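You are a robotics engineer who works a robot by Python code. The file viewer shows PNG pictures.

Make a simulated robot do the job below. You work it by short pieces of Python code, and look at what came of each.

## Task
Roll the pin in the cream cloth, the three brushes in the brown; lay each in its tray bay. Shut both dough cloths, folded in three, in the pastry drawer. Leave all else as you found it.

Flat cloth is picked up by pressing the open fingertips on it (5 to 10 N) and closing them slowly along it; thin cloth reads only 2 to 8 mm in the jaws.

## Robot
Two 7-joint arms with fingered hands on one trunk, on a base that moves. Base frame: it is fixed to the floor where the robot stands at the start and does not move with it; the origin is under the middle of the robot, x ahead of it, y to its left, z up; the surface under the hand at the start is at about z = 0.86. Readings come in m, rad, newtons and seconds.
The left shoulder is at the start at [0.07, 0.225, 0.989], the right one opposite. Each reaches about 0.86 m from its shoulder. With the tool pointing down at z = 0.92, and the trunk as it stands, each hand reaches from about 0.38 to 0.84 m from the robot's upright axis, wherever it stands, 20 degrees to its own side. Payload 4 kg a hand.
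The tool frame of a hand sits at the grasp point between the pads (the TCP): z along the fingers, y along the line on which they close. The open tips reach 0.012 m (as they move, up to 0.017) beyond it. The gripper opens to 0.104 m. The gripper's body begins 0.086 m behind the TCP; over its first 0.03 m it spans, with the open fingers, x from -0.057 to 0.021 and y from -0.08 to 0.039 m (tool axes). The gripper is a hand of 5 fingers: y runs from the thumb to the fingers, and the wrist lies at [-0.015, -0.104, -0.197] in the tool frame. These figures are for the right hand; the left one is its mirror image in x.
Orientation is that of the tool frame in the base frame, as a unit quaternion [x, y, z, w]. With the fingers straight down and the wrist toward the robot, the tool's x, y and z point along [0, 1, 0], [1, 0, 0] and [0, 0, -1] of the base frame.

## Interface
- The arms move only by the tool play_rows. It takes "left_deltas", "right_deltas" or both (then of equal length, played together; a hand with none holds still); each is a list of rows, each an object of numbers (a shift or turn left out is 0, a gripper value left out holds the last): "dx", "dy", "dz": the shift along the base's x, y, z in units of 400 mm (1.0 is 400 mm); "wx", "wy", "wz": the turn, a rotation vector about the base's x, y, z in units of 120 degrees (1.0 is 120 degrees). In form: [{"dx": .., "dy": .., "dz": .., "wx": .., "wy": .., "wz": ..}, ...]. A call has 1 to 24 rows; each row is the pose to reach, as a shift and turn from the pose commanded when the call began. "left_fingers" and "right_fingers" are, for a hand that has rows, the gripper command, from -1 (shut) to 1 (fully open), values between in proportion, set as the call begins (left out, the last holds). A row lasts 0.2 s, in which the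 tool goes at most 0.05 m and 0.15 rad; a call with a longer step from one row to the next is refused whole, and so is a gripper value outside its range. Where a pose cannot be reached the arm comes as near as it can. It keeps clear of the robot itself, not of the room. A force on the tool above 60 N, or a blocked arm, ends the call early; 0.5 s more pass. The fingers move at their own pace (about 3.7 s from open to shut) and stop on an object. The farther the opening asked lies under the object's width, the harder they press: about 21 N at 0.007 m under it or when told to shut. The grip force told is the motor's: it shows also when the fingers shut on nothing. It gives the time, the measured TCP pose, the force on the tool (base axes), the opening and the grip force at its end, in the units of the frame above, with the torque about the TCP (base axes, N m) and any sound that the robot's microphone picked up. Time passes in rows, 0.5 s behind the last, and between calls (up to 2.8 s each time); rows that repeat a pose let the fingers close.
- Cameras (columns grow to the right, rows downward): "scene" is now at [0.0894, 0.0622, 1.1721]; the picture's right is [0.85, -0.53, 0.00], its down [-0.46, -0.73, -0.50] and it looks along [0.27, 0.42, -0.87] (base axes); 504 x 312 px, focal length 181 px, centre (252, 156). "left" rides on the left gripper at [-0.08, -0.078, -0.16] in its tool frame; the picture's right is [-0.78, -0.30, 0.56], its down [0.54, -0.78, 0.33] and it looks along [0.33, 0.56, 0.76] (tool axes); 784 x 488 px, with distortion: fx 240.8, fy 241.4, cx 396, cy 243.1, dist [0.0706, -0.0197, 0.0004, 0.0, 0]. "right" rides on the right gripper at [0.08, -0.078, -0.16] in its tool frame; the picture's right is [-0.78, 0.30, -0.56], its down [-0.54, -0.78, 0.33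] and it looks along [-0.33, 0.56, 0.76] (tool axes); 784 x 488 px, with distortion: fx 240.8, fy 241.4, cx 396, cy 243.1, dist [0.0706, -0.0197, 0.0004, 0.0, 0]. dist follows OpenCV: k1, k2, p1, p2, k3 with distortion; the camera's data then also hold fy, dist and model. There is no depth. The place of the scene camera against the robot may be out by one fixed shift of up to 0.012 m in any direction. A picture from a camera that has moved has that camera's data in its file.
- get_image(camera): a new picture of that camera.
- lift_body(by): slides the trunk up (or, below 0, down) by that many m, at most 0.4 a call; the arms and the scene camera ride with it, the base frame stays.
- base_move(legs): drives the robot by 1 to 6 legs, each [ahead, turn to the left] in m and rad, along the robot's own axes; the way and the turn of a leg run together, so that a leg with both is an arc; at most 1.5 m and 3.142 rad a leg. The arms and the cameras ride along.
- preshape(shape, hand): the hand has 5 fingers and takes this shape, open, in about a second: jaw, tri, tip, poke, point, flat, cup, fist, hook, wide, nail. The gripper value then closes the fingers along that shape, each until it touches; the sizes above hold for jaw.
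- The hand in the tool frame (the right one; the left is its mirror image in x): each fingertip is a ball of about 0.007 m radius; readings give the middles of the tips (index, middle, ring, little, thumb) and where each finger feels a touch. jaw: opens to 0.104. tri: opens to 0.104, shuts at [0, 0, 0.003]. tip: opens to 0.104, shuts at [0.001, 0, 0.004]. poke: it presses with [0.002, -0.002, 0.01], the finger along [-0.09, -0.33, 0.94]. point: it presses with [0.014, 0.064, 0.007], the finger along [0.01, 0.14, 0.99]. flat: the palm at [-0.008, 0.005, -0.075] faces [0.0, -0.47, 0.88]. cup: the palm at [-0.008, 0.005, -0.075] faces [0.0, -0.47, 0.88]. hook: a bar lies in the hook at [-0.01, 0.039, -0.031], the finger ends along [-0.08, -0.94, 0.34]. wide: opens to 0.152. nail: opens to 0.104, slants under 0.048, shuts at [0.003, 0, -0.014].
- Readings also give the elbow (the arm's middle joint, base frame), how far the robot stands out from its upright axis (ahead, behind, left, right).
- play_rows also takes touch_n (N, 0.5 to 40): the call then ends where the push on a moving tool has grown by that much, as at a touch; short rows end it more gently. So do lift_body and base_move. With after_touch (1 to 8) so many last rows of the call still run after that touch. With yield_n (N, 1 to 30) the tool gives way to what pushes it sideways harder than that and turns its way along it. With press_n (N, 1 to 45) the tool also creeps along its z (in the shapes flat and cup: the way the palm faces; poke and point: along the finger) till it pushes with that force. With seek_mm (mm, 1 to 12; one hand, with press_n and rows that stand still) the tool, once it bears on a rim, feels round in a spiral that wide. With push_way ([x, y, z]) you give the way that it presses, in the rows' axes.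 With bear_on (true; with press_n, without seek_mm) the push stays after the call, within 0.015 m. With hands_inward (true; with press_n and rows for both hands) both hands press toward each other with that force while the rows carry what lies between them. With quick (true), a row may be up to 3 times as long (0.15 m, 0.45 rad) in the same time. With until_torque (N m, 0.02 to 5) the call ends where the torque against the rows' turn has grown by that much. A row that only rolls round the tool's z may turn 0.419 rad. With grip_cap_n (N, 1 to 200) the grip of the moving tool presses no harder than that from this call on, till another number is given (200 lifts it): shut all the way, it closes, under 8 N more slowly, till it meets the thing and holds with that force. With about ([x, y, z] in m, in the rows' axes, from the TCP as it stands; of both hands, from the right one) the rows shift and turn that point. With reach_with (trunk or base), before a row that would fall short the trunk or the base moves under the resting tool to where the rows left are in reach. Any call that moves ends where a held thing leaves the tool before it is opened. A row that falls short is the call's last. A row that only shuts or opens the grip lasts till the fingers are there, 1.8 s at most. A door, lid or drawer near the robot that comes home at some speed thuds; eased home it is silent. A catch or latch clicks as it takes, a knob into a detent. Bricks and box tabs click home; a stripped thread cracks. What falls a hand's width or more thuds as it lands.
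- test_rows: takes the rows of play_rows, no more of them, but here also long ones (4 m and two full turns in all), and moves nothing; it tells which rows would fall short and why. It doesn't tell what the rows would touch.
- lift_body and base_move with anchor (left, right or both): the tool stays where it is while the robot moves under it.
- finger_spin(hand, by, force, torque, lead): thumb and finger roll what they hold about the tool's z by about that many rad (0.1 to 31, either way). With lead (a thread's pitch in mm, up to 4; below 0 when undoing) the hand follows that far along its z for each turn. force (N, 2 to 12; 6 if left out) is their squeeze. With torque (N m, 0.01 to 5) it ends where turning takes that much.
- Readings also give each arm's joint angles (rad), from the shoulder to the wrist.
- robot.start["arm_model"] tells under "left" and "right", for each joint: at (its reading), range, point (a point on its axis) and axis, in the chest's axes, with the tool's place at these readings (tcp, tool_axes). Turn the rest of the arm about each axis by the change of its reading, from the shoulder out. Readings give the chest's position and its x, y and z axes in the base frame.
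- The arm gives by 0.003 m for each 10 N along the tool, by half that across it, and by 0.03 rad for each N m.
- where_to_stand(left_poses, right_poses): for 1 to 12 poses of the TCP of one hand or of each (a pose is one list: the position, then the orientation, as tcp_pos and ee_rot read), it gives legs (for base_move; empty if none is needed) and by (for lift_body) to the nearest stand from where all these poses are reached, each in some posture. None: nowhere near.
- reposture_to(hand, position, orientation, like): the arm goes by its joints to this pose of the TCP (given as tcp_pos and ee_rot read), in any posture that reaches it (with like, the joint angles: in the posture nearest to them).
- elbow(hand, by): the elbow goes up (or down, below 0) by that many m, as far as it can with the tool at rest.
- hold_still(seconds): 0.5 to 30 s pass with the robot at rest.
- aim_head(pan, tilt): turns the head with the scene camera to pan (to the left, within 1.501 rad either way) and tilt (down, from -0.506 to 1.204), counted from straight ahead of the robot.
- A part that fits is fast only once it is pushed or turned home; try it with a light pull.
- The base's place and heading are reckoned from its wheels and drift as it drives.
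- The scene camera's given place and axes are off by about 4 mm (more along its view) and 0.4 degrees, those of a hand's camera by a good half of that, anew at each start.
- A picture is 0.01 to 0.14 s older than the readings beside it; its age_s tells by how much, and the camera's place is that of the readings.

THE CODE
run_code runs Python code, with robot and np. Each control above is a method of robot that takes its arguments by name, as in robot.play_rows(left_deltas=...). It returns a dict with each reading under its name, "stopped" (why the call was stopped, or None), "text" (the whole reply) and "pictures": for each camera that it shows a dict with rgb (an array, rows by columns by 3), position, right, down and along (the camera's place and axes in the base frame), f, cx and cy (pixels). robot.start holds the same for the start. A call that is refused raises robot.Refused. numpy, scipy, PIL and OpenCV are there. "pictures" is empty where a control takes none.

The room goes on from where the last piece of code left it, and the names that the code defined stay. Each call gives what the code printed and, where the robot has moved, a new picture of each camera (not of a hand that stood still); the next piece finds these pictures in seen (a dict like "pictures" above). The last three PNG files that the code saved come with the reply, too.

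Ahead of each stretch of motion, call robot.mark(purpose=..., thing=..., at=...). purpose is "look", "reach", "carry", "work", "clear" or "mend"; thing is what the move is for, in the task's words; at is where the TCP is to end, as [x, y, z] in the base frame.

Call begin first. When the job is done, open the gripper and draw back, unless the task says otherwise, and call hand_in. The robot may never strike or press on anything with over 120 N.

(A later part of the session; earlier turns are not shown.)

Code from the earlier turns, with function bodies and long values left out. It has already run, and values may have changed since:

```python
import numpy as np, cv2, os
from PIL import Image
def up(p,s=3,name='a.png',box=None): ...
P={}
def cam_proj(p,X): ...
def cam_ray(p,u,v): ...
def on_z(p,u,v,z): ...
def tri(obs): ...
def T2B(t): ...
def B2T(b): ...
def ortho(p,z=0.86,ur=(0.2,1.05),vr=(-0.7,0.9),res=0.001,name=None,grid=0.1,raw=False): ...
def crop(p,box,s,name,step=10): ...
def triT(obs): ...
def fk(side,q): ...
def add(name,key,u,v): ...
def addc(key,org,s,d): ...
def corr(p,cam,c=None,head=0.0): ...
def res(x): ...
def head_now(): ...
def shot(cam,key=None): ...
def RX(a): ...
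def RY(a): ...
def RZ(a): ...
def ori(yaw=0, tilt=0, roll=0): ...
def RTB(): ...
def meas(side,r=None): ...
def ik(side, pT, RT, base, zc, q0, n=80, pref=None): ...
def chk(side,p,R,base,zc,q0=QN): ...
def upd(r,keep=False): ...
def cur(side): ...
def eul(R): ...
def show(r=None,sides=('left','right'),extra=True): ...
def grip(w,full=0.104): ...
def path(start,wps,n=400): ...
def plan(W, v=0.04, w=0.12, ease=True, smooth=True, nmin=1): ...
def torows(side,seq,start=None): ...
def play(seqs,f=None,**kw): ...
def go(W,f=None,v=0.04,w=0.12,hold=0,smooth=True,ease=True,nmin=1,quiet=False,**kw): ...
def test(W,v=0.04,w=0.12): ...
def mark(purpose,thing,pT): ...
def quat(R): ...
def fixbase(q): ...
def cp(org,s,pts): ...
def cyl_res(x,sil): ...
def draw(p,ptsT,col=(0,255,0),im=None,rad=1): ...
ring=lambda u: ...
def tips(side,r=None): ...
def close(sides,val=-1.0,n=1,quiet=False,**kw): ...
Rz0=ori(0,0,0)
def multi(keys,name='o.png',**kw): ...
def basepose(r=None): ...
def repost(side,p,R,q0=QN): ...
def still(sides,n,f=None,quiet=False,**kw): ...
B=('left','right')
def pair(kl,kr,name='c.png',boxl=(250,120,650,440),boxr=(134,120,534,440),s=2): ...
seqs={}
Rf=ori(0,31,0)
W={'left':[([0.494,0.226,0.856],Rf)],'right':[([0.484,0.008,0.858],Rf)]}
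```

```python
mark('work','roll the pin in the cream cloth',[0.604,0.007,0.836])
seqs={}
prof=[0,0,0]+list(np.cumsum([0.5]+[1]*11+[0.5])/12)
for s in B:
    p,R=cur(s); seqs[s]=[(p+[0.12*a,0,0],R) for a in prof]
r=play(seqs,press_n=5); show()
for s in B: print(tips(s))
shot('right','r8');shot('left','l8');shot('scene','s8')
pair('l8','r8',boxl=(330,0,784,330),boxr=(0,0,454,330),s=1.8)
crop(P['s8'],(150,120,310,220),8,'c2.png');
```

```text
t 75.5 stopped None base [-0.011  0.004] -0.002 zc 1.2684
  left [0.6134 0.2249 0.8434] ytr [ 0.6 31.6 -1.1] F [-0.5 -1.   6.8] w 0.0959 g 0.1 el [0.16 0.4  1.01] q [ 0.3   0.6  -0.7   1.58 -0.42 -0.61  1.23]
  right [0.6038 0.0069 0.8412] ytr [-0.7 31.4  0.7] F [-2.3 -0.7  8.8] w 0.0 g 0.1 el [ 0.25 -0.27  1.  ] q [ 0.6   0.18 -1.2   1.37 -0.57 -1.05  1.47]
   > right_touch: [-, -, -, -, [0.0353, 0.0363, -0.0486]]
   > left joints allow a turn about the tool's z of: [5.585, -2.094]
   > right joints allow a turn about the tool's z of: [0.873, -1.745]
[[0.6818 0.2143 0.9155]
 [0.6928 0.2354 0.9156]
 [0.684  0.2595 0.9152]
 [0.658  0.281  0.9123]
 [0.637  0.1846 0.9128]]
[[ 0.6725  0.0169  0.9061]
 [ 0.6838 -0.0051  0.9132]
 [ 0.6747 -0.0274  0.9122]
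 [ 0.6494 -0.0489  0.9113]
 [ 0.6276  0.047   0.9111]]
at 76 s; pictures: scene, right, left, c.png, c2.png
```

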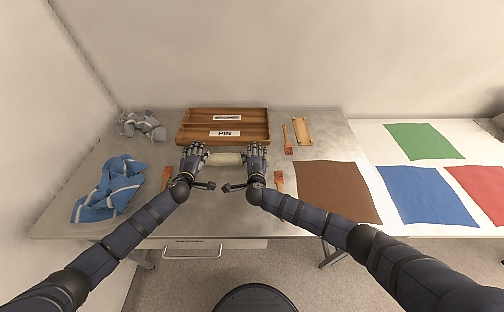

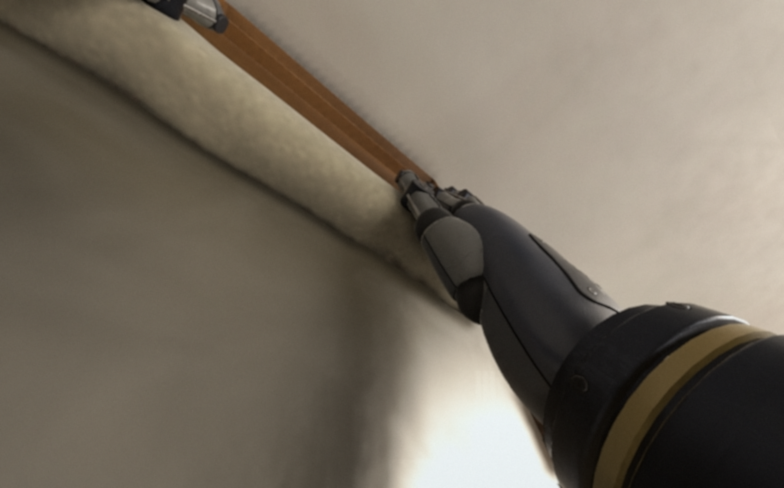

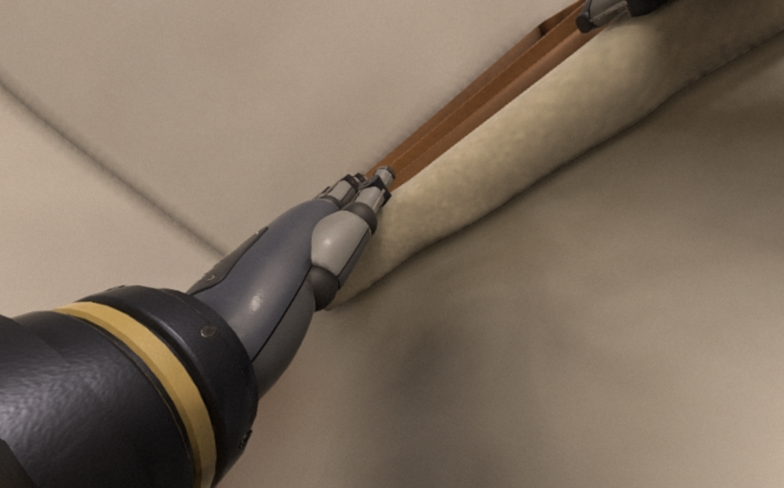

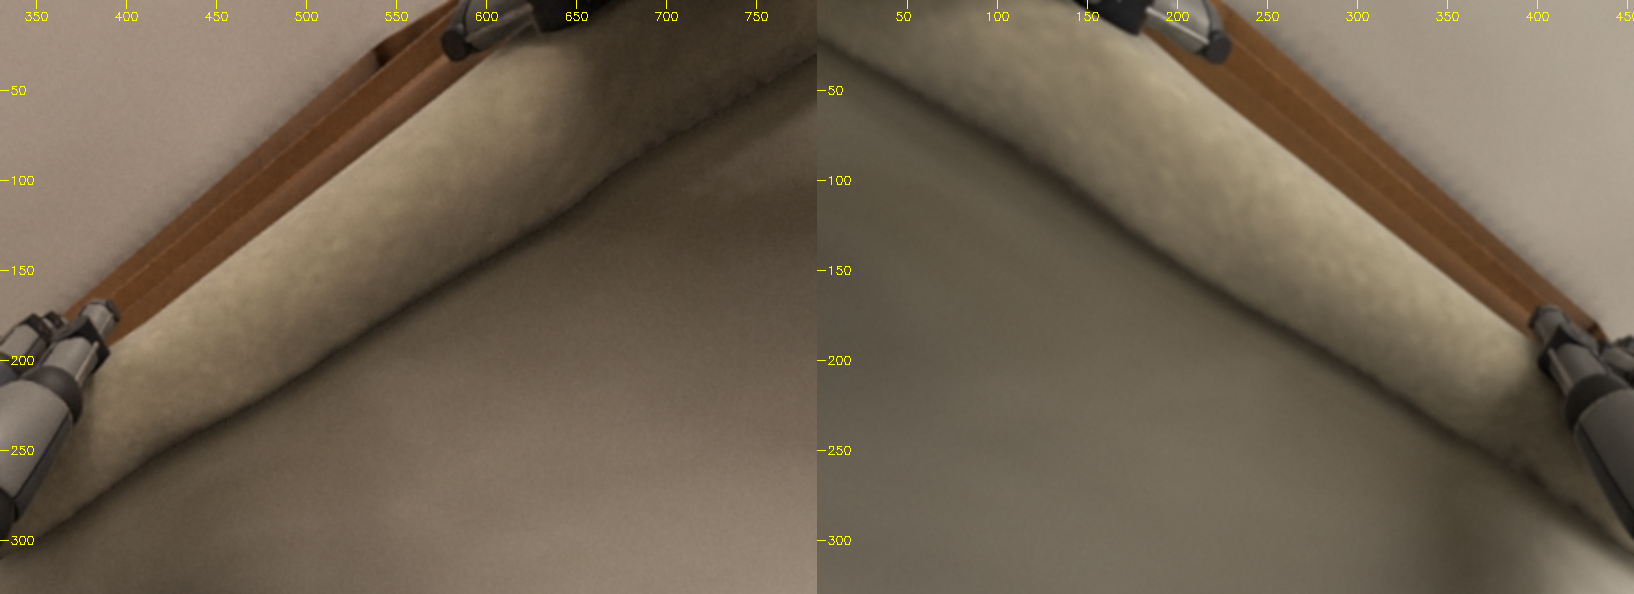

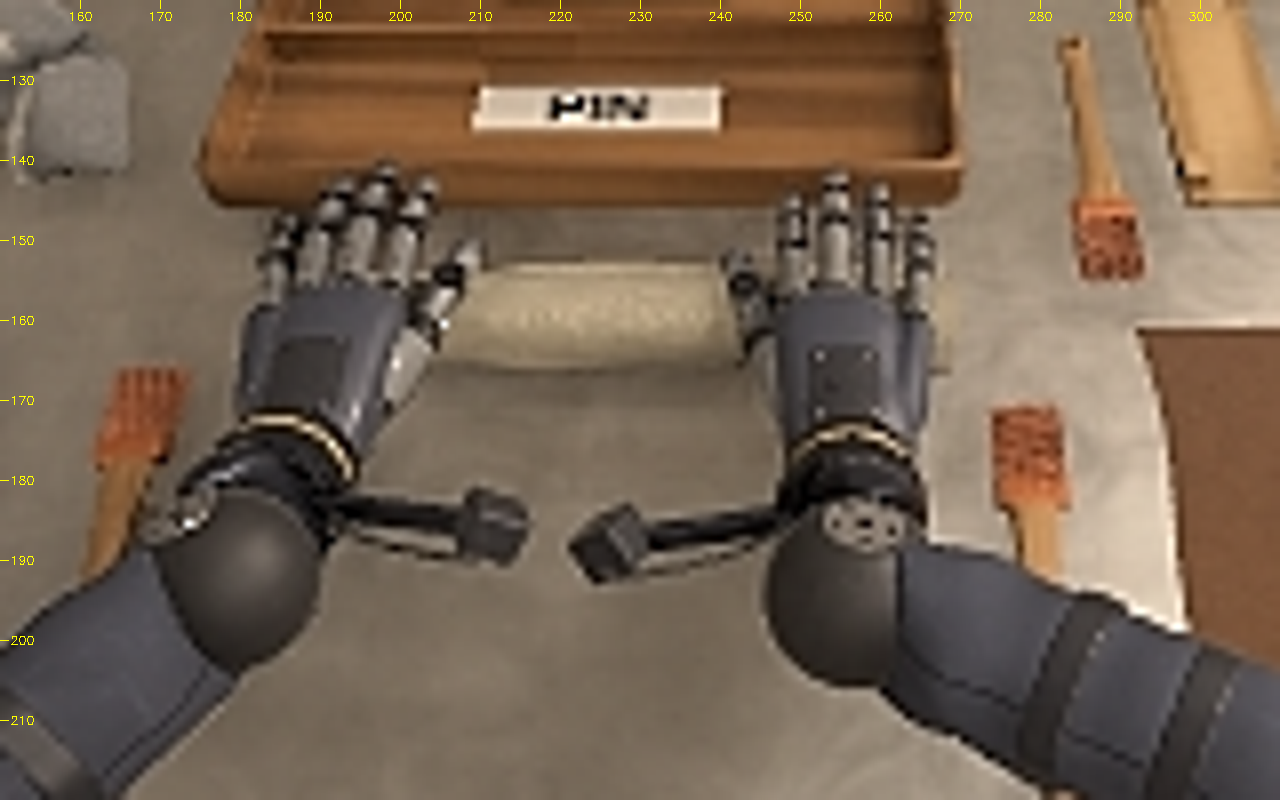

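```python
print([B2T(on_z(P['s8'],228,v,0.883)).round(3) for v in (152.8,166)])
mark('work','roll the pin in the cream cloth',[0.704,0.007,0.84])
seqs={}
prof=list(np.cumsum([0.5]+[1]*9+[0.5])/10)
for s in B:
    p,R=cur(s); seqs[s]=[(p+[0.10*a,0,0],R) for a in prof]
r=play(seqs,press_n=5); show()
shot('right','r8');shot('left','l8');shot('scene','s8')
pair('l8','r8',boxl=(330,0,784,330),boxr=(0,0,454,330),s=1.8)
crop(P['s8'],(150,120,310,220),8,'c2.png');
```

```text
[array([0.655, 0.109, 0.883]), array([0.583, 0.103, 0.883])]
t 78.7 stopped None base [-0.011  0.004] -0.002 zc 1.2684
  left [0.7132 0.2253 0.8458] ytr [ 0.4 30.8 -0.4] F [ 2.3 -1.7  5.4] w 0.0959 g 0.0 el [0.24 0.36 1.02] q [ 0.58  0.45 -0.76  1.18 -0.29 -0.48  1.12]
  right [0.7038 0.0054 0.846 ] ytr [-0.4 30.7  0.1] F [-1.8 -0.6  3.5] w 0.0 g 0.1 el [ 0.3  -0.22  1.04] q [ 0.77  0.03 -1.12  0.94 -0.51 -0.8   1.47]
   > right_touch: [-, -, -, -, [0.0217, -0.0051, -0.0687]]
   > left joints allow a turn about the tool's z of: [1.745, -2.094]
   > right joints allow a turn about the tool's z of: [0.524, -1.745]
at 79 s; pictures: scene, right, left, c.png, c2.png
```

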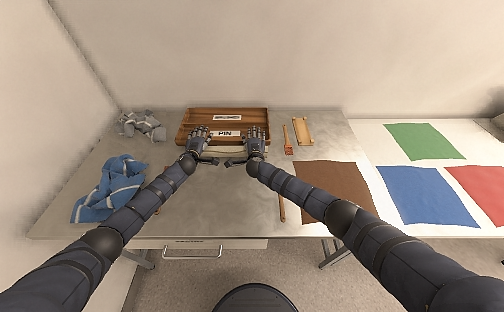

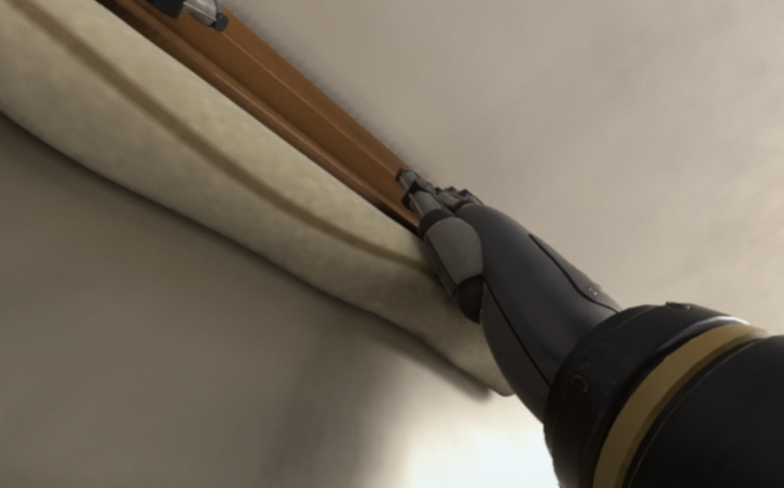

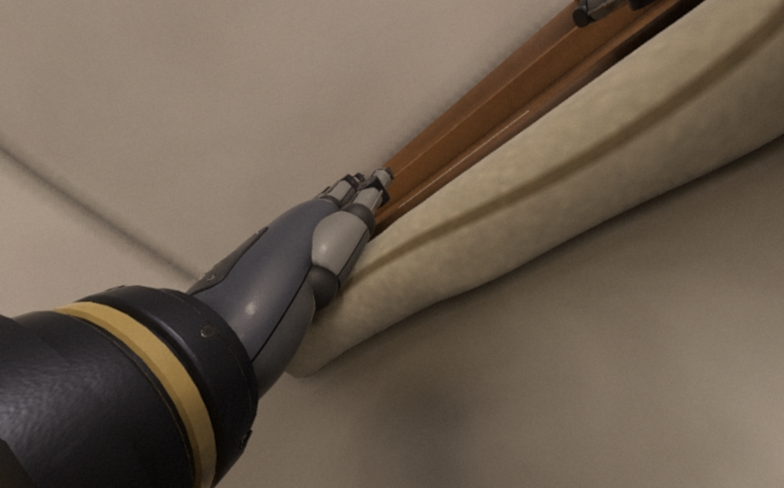

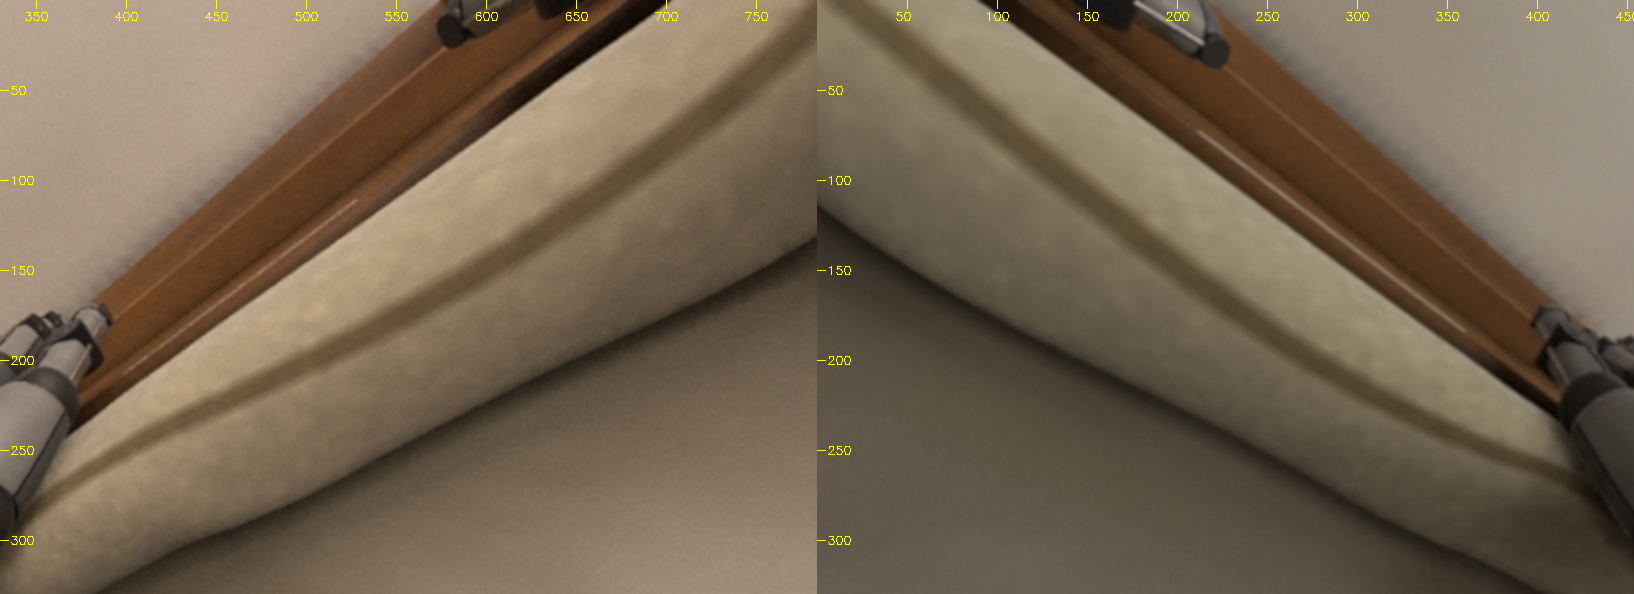

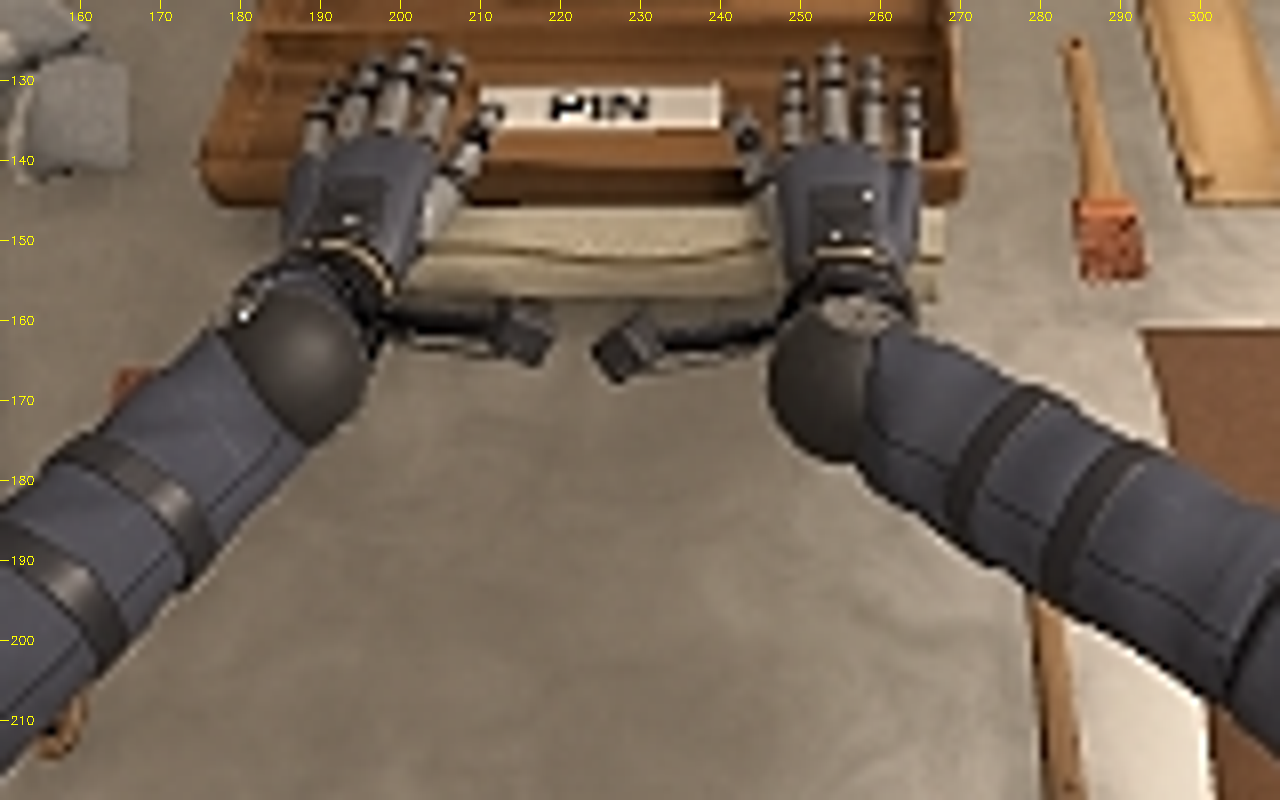

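```python
mark('clear','the rolled pin',[0.56,-0.10,0.97])
pl,_=cur('left'); pr,_=cur('right')
W={'left':[(pl+[0,0,0.035],Rf),([0.62,0.27,0.94],ori(-15,20)),([0.46,0.34,0.97],ori(-70,0))],
   'right':[(pr+[0,0,0.035],Rf),([0.64,-0.05,0.94],ori(-15,20)),([0.57,-0.15,0.97],ori(-70,0))]}
test(W)
r=go(W,v=0.035,w=0.12)
for s in B: upd(robot.preshape(shape='jaw',hand=s),keep=True)
show()
shot('right','r9');shot('left','l9');shot('scene','s9')
ortho(P['s9'],name='o.png',ur=(0.25,1.05),vr=(-0.5,0.75),res=0.0008);
```

```text
TEST 14 every row is in reach
left fingertips at the last pose, as now bent (base frame): [[0.376, 0.39, 0.992], [0.399, 0.396, 0.987], [0.412, 0.416, 0.991], [0.415, 0.448, 1.003], [0.328, 0.402, 1.014]]
right fingertips at the last pose, as now bent (base frame): [[0.655, -0.021, 0.988], [0.646, -0.045, 0.987], [0.624, -0.053, 0.991], [0.593, -0.05, 1.004], [0.656, 0.027, 1.014]]
t 82.7 stopped None base [-0.011  0.004] -0.002 zc 1.2687
  left [0.4605 0.3409 0.9674] ytr [-70.4   0.3   0.1] F [ 2.1  0.2 -1.8] w 0.0959 g 0.2 el [0.15 0.54 1.22] q [ 1.02  1.33 -1.24  1.72  1.98 -1.   -1.06]
  right [ 0.57   -0.1492  0.9671] ytr [-69.8  -0.   -0.1] F [-0.4  0.   2. ] w 0.0 g 0.0 el [ 0.26 -0.15  1.02] q [ 0.62 -0.21 -0.29  1.48 -0.72 -2.01  1.22]
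   > left joints allow a turn about the tool's z of: [2.443, -3.316]
   > right joints allow a turn about the tool's z of: [0.0, -4.712]
t 84.7 stopped None base [-0.011  0.004] -0.002 zc 1.2687
  left [0.4608 0.341  0.9671] ytr [-70.3   0.3   0.1] F [ 2.4  0.2 -1.5] w 0.0959 g 0.0 el [0.15 0.54 1.22] q [ 1.02  1.33 -1.24  1.72  1.98 -1.   -1.06]
  right [ 0.5702 -0.149   0.9671] ytr [-69.6   0.1  -0. ] F [-0.7 -0.1  2. ] w 0.0979 g 0.0 el [ 0.26 -0.15  1.02] q [ 0.62 -0.21 -0.3   1.48 -0.72 -2.01  1.22]
at 85 s; pictures: scene, right, left, o.png
```

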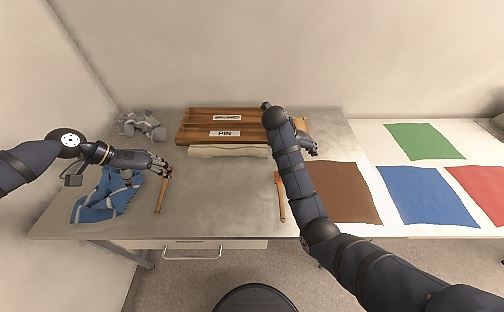

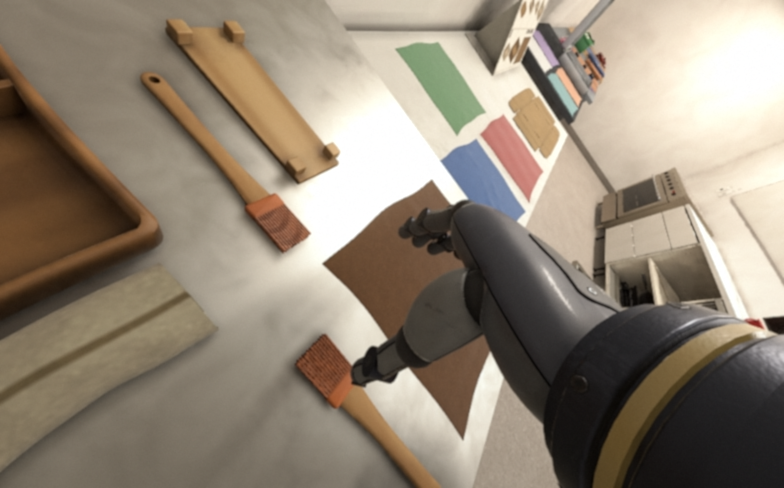

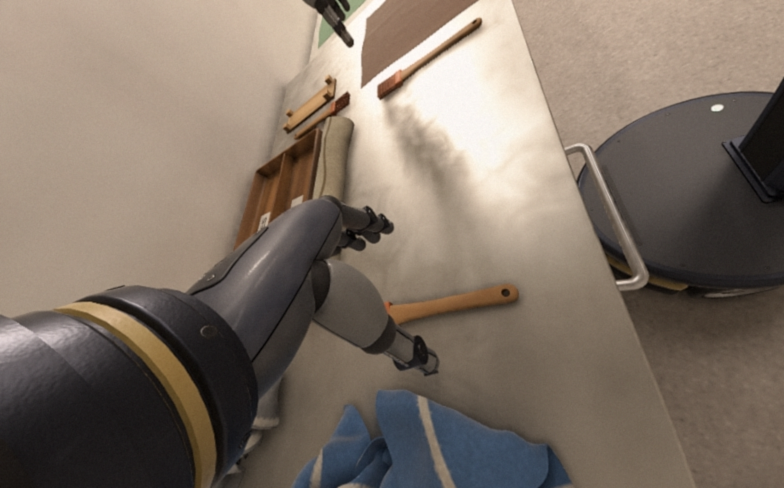

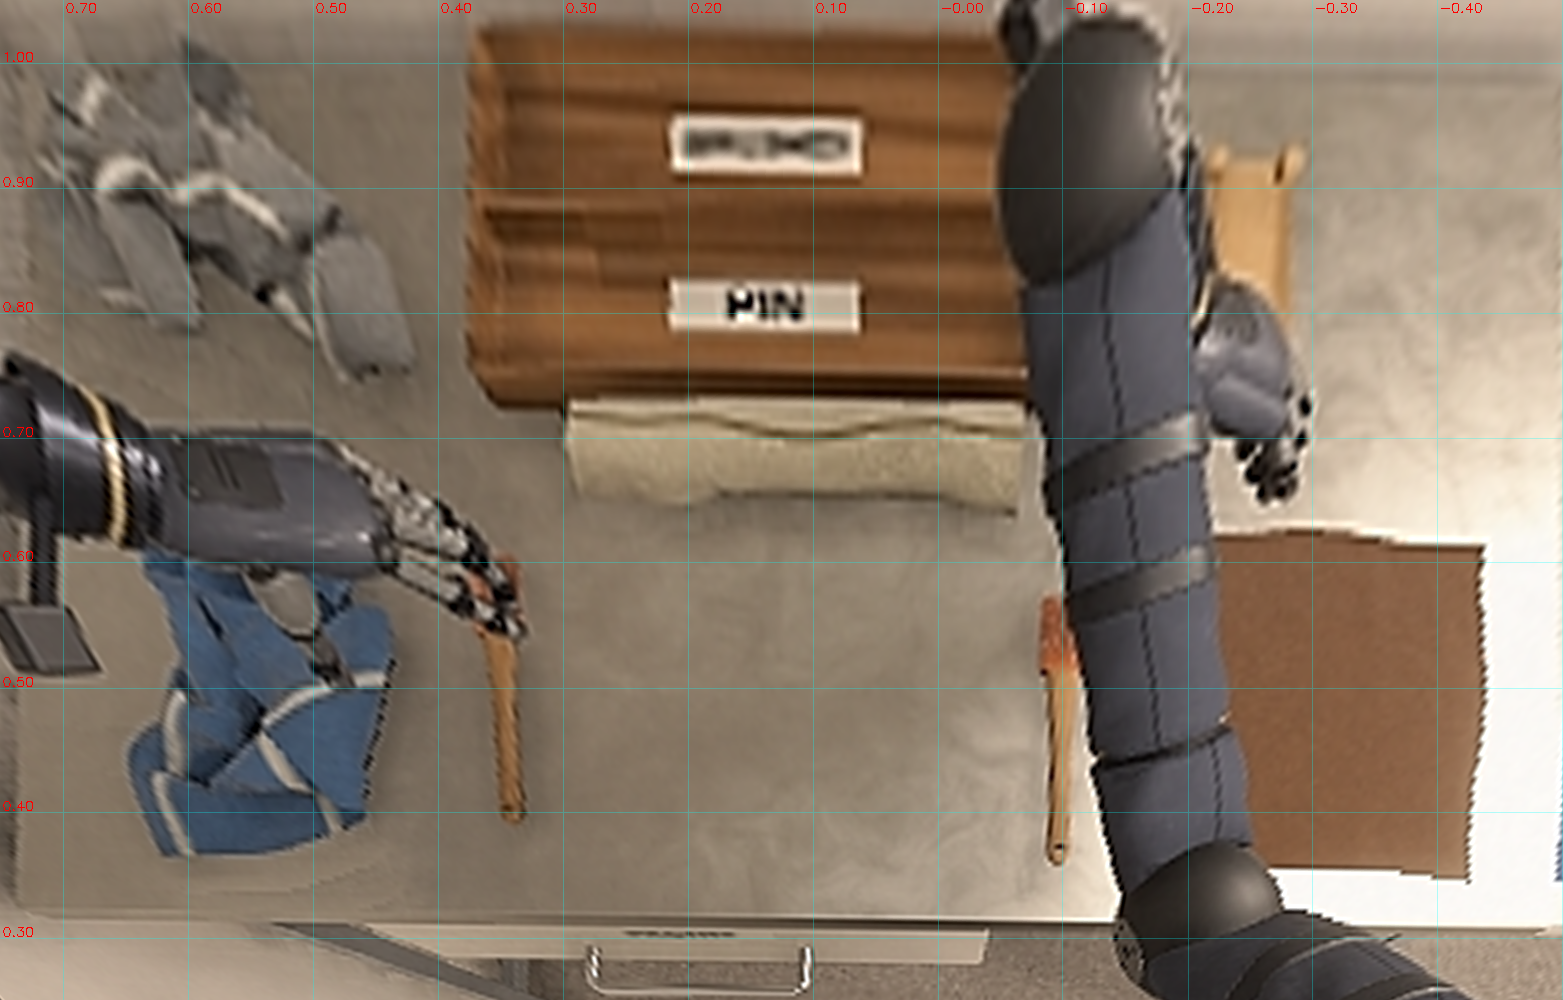

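```python
crop(P['r9'],(120,50,380,420),3.5,'c1.png',20)
a=ortho(P['r9'],z=0.872,ur=(0.33,0.9),vr=(-0.25,-0.03),res=0.0005,grid=0.02)
b_=ortho(P['r4'],z=0.872,ur=(0.33,0.9),vr=(-0.25,-0.03),res=0.0005,grid=0.02)
c=ortho(P['r5'],z=0.872,ur=(0.33,0.9),vr=(0.25,0.45),res=0.0005,grid=0.02)
d=ortho(P['l9'],z=0.872,ur=(0.33,0.9),vr=(0.25,0.45),res=0.0005,grid=0.02)
Image.fromarray(np.hstack([c,d,a,b_])).save('o.png')
```

```text
at 85 s; pictures: c1.png, o.png
```

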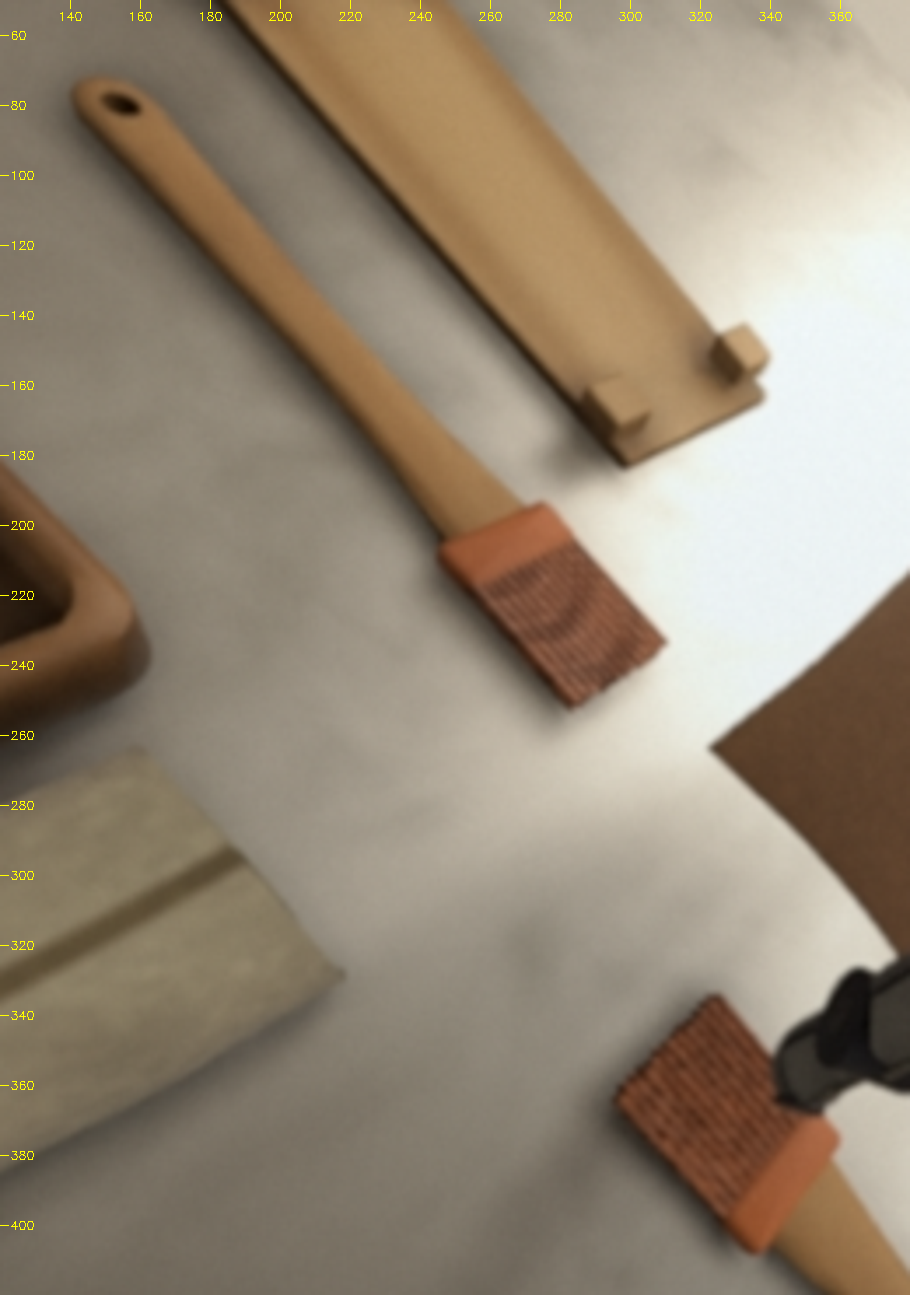

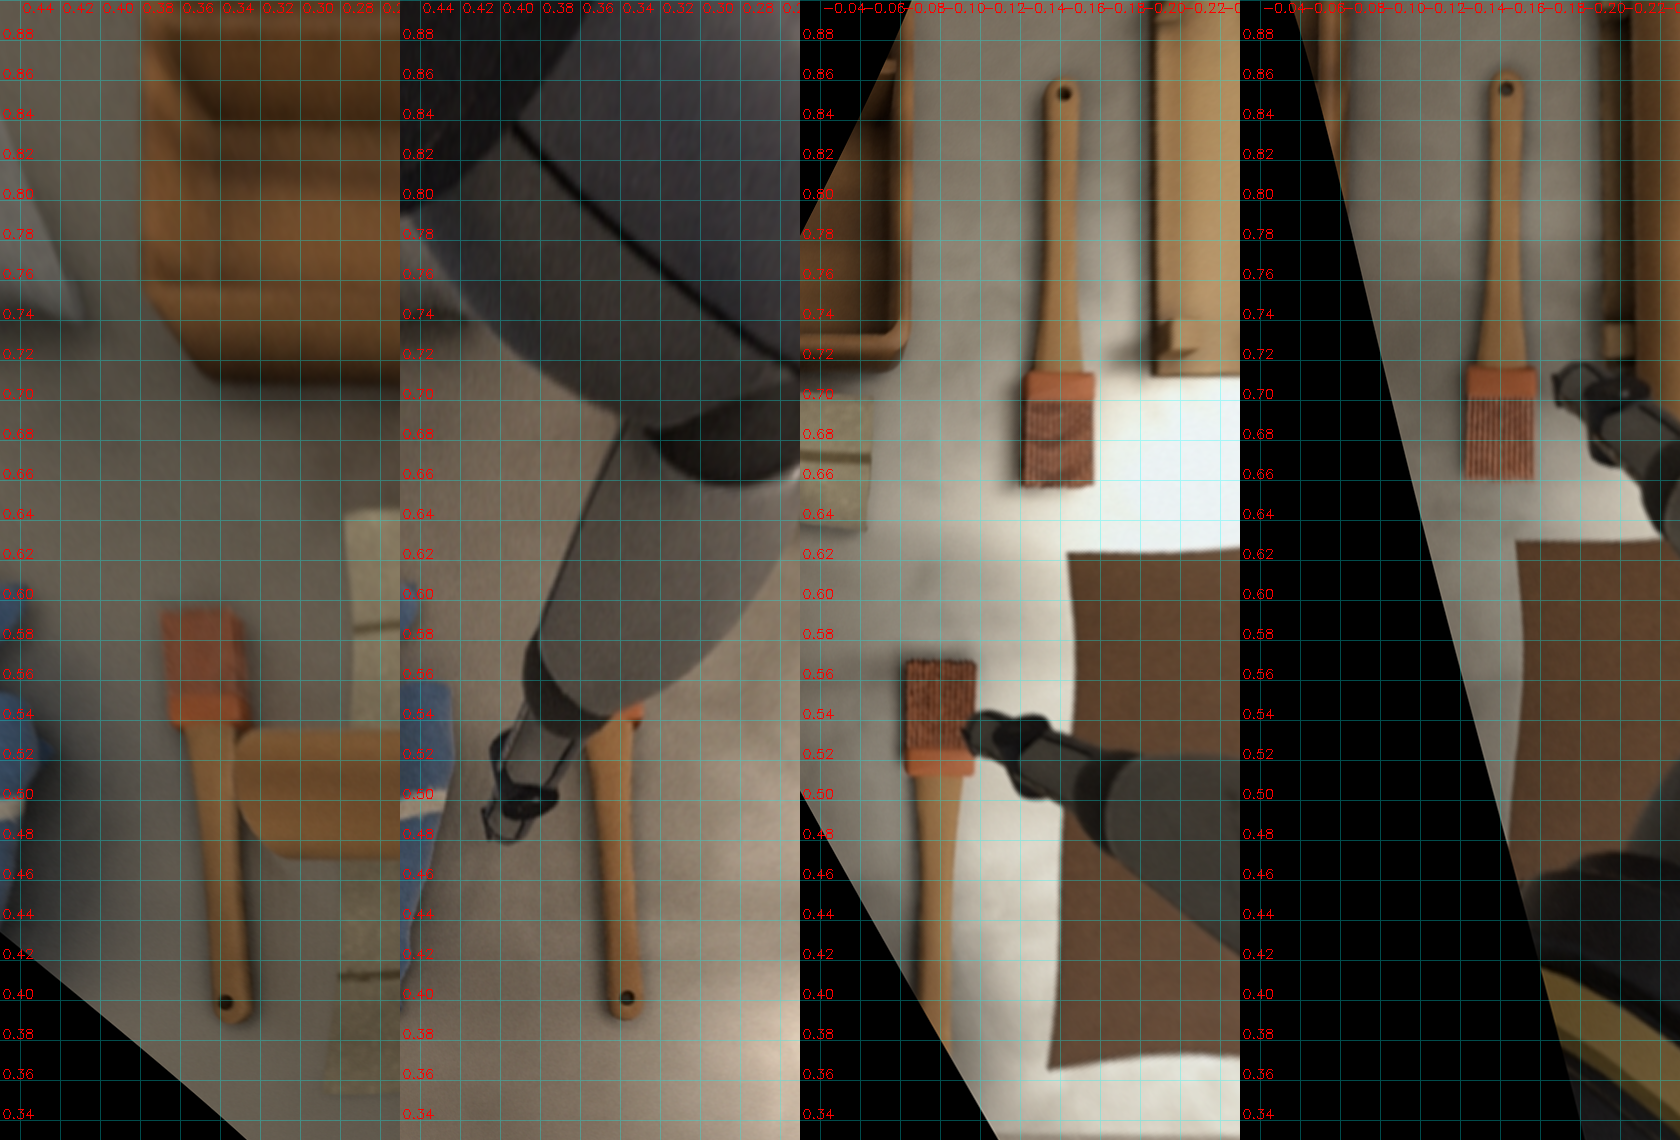

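```python
def cur(side): return meas(side)
mark('reach','the far brush and the left brush',[0.703,-0.16,0.895])
upd(robot.base_move(legs=[[0.09,0.0]]))
upd(robot.hold_still(seconds=0.5)); show()
Rb3=ori(-90.8); Rb1=ori(-85.5)
W={'right':[([0.698,-0.16,0.93],Rb3),([0.703,-0.16,0.895],Rb3)],'left':[([0.548,0.3485,0.93],Rb1),([0.548,0.3485,0.895],Rb1)]}
test(W)
r=go(W,f={'left':grip(0.048),'right':grip(0.048)},v=0.018,w=0.08,nmin=8)
shot('right','r10');shot('left','l10')
def tipmarks(im,side,ur,vr,res,col=(0,255,0)):
    for t in tips(side): cv2.circle(im,(int((vr[1]-t[1])/res),int((ur[1]-t[0])/res)),int(0.007/res),col,1)
    return im
kw=dict(ur=(0.63,0.88),vr=(-0.24,-0.08),res=0.0003)
a=tipmarks(ortho(P['r10'],z=0.872,grid=0.02,**kw),'right',**kw)
kw=dict(ur=(0.37,0.62),vr=(0.27,0.43),res=0.0003)
c=tipmarks(ortho(P['l10'],z=0.872,grid=0.02,**kw),'left',**kw)
Image.fromarray(np.hstack([c[:830],a[:830]])).save('o.png')
```

```text
t 87.6 stopped None base [0.078 0.   ] -0.003 zc 1.2687
  left [0.5502 0.3406 0.9675] ytr [-70.3   0.3   0.1] F [ 3.  -1.8 -2.2] w 0.0959 g 0.1 el [0.24 0.54 1.22] q [ 1.02  1.33 -1.24  1.72  1.98 -1.   -1.06]
  right [ 0.6598 -0.1495  0.9675] ytr [-69.6   0.1  -0. ] F [-0.3 -0.9  0.3] w 0.0952 g 0.1 el [ 0.35 -0.15  1.02] q [ 0.62 -0.21 -0.3   1.48 -0.72 -2.01  1.22]
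   > left_mean force: [3.15, -1.59, -1.54]
   > right_mean force: [-0.02, -0.87, 0.64]
TEST 5 every row is in reach
left fingertips at the last pose, as now bent (base frame): [[0.424, 0.451, 0.892], [0.44, 0.457, 0.892], [0.456, 0.464, 0.894], [0.469, 0.472, 0.914], [0.383, 0.562, 0.893]]
right fingertips at the last pose, as now bent (base frame): [[0.741, 0.023, 0.892], [0.726, 0.016, 0.892], [0.71, 0.011, 0.895], [0.694, 0.009, 0.914], [0.699, 0.133, 0.894]]
t 90.4 stopped None base [0.078 0.   ] -0.003 zc 1.2682
  right [ 0.7035 -0.1602  0.8946] ytr [-90.7  -0.2  -0.1] F [ 0.8 -1.3  2.1] w 0.0464 g 0.0 el [ 0.4  -0.17  1.06] q [ 0.83 -0.14 -0.39  0.91 -0.43 -1.94  1.81]
  left [0.549  0.3488 0.8951] ytr [-85.6   0.    0.2] F [-0.4 -0.7 -1.4] w 0.048 g 0.1 el [0.27 0.52 1.19] q [ 0.93  1.19 -1.26  1.5   2.04 -1.1  -1.46]
   > left joints allow a turn about the tool's z of: [2.094, -0.873]
   > right joints allow a turn about the tool's z of: [0.524, -3.665]
at 90 s; pictures: scene, right, left, o.png
```

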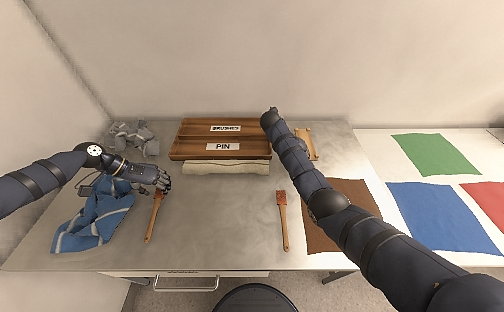

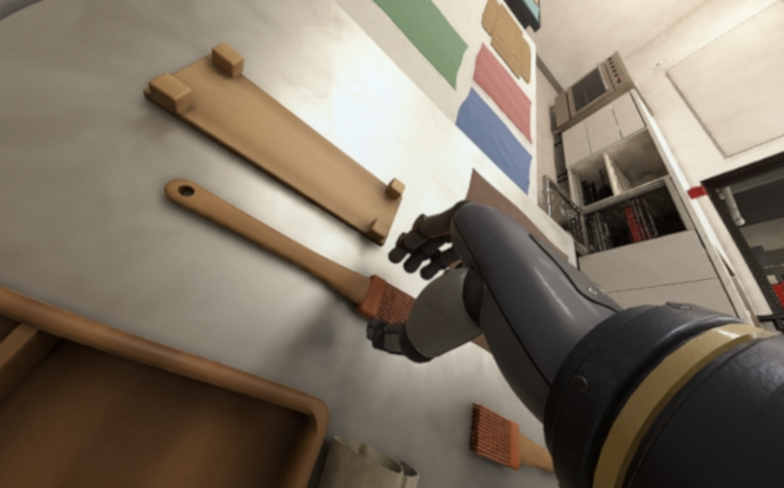

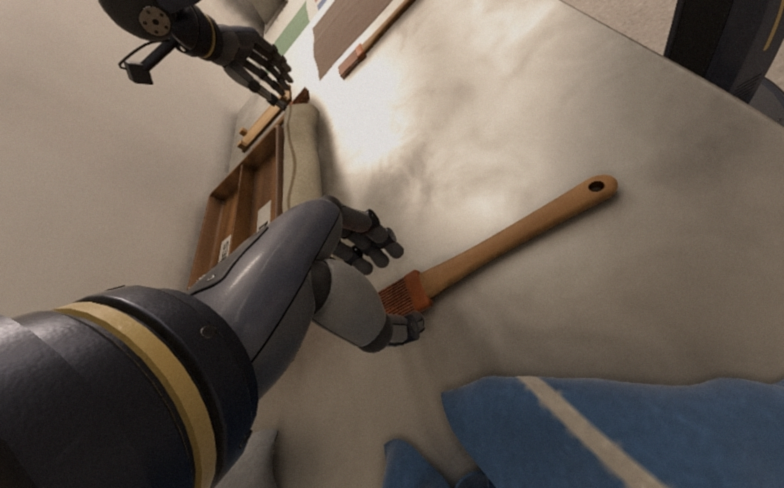

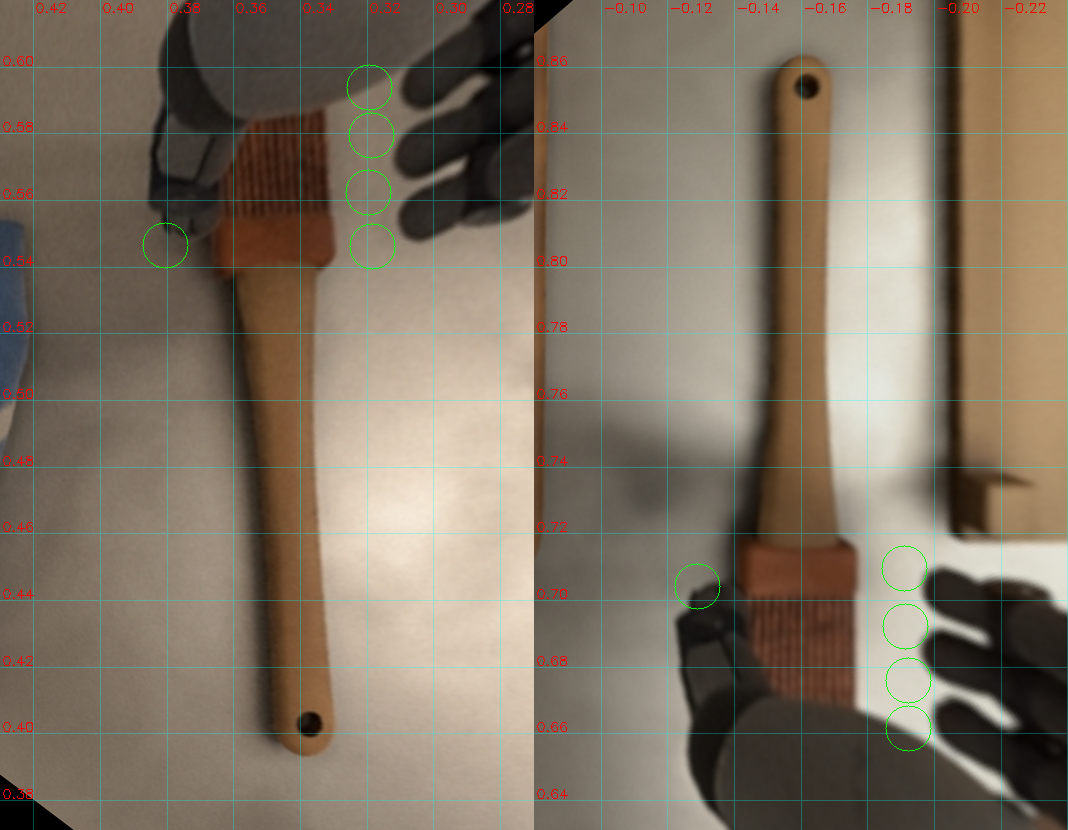

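```python
r=go({'right':[([0.7035,-0.160,0.8725],Rb3)],'left':[([0.5525,0.3475,0.8725],Rb1)]},v=0.008)
r=close(B,grip_cap_n=12)
for s in B: print(tips(s))
if min(r['left_width'],r['right_width'])>0.025:
    mark('carry','the brushes to the brown cloth',[0.70,-0.16,0.93])
    r=go({'right':[([0.70,-0.160,0.915],Rb3)],'left':[([0.5525,0.3475,0.915],Rb1)]},v=0.012)
shot('right','r10');shot('left','l10')
```

```text
t 91.7 stopped None base [0.078 0.   ] -0.003 zc 1.269
  right [ 0.7033 -0.1598  0.8725] ytr [-90.8   0.3  -0.1] F [-1.2 -1.6  2.5] w 0.0464 g 0.1 el [ 0.41 -0.18  1.06] q [ 0.85 -0.1  -0.51  0.84 -0.3  -1.91  1.9 ]
  left [0.5526 0.3468 0.8729] ytr [-85.6   0.   -0.4] F [ 1.5  0.2 -1.3] w 0.048 g 0.0 el [0.28 0.52 1.18] q [ 0.91  1.15 -1.28  1.44  2.04 -1.08 -1.49]
   > left joints allow a turn about the tool's z of: [2.094, -0.698]
   > right joints allow a turn about the tool's z of: [0.349, -3.491]
t 93.3 stopped None base [0.078 0.   ] -0.003 zc 1.269
  left [0.5526 0.3473 0.8727] ytr [-85.6   0.   -0.4] F [ 1.5  0.6 -0.6] w 0.0296 g 12.2 el [0.28 0.52 1.18] q [ 0.91  1.15 -1.28  1.44  2.04 -1.08 -1.49]
  right [ 0.7032 -0.1597  0.8727] ytr [-90.7   0.3  -0.1] F [-1.1 -1.7  2.8] w 0.0293 g 12.3 el [ 0.41 -0.18  1.06] q [ 0.85 -0.1  -0.51  0.84 -0.3  -1.91  1.9 ]
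   > left_mean force: [1.39, 0.8, -1.06]
   > left_touch: [[-0.0054, 0.0164, 0.004], [0.0114, 0.016, 0.0036], [0.0268, 0.0163, 0.001], -, [-0.0012, -0.0187, 0.0024]]
   > right_mean force: [-0.4, -1.82, 2.95]
   > right_touch: [[0.0064, 0.0169, 0.0046], [-0.0113, 0.0163, 0.0035], [-0.0282, 0.0157, 0.0026], -, [0.0014, -0.0186, 0.0024]]
   > left joints allow a turn about the tool's z of: [2.094, -0.698]
   > right joints allow a turn about the tool's z of: [0.349, -3.491]
[[0.5486 0.3247 0.8691]
 [0.5646 0.3279 0.868 ]
 [0.5816 0.328  0.8724]
 [0.5957 0.3319 0.885 ]
 [0.5494 0.3714 0.8692]]
[[ 0.7089 -0.1823  0.8684]
 [ 0.6925 -0.1812  0.8691]
 [ 0.6749 -0.1806  0.8727]
 [ 0.6596 -0.178   0.8852]
 [ 0.7047 -0.1358  0.8697]]
t 94.7 stopped None base [0.078 0.   ] -0.003 zc 1.2688
  right [ 0.7001 -0.1602  0.9147] ytr [-90.8  -0.2  -0.1] F [0.2 0.  0.6] w 0.0296 g 12.4 el [ 0.41 -0.18  1.06] q [ 0.84 -0.12 -0.43  0.98 -0.4  -2.01  1.8 ]
  left [0.5526 0.3476 0.9151] ytr [-85.6   0.   -0.4] F [ 0.8 -1.1 -0.8] w 0.03 g 11.8 el [0.27 0.52 1.2 ] q [ 0.97  1.2  -1.25  1.51  2.04 -1.14 -1.42]
   > left_touch: [[-0.006, 0.0168, 0.0042], [0.0106, 0.016, 0.0039], [0.028, 0.0147, 0.0008], -, [-0.0003, -0.0187, 0.0031]]
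   > right_touch: [[0.0071, 0.017, 0.0039], [-0.0104, 0.0168, 0.0038], [-0.0264, 0.0172, 0.0019], -, [-0.0001, -0.0191, 0.0034]]
   > left joints allow a turn about the tool's z of: [2.094, -0.873]
   > right joints allow a turn about the tool's z of: [0.524, -3.665]
at 95 s; pictures: scene, right, left
```

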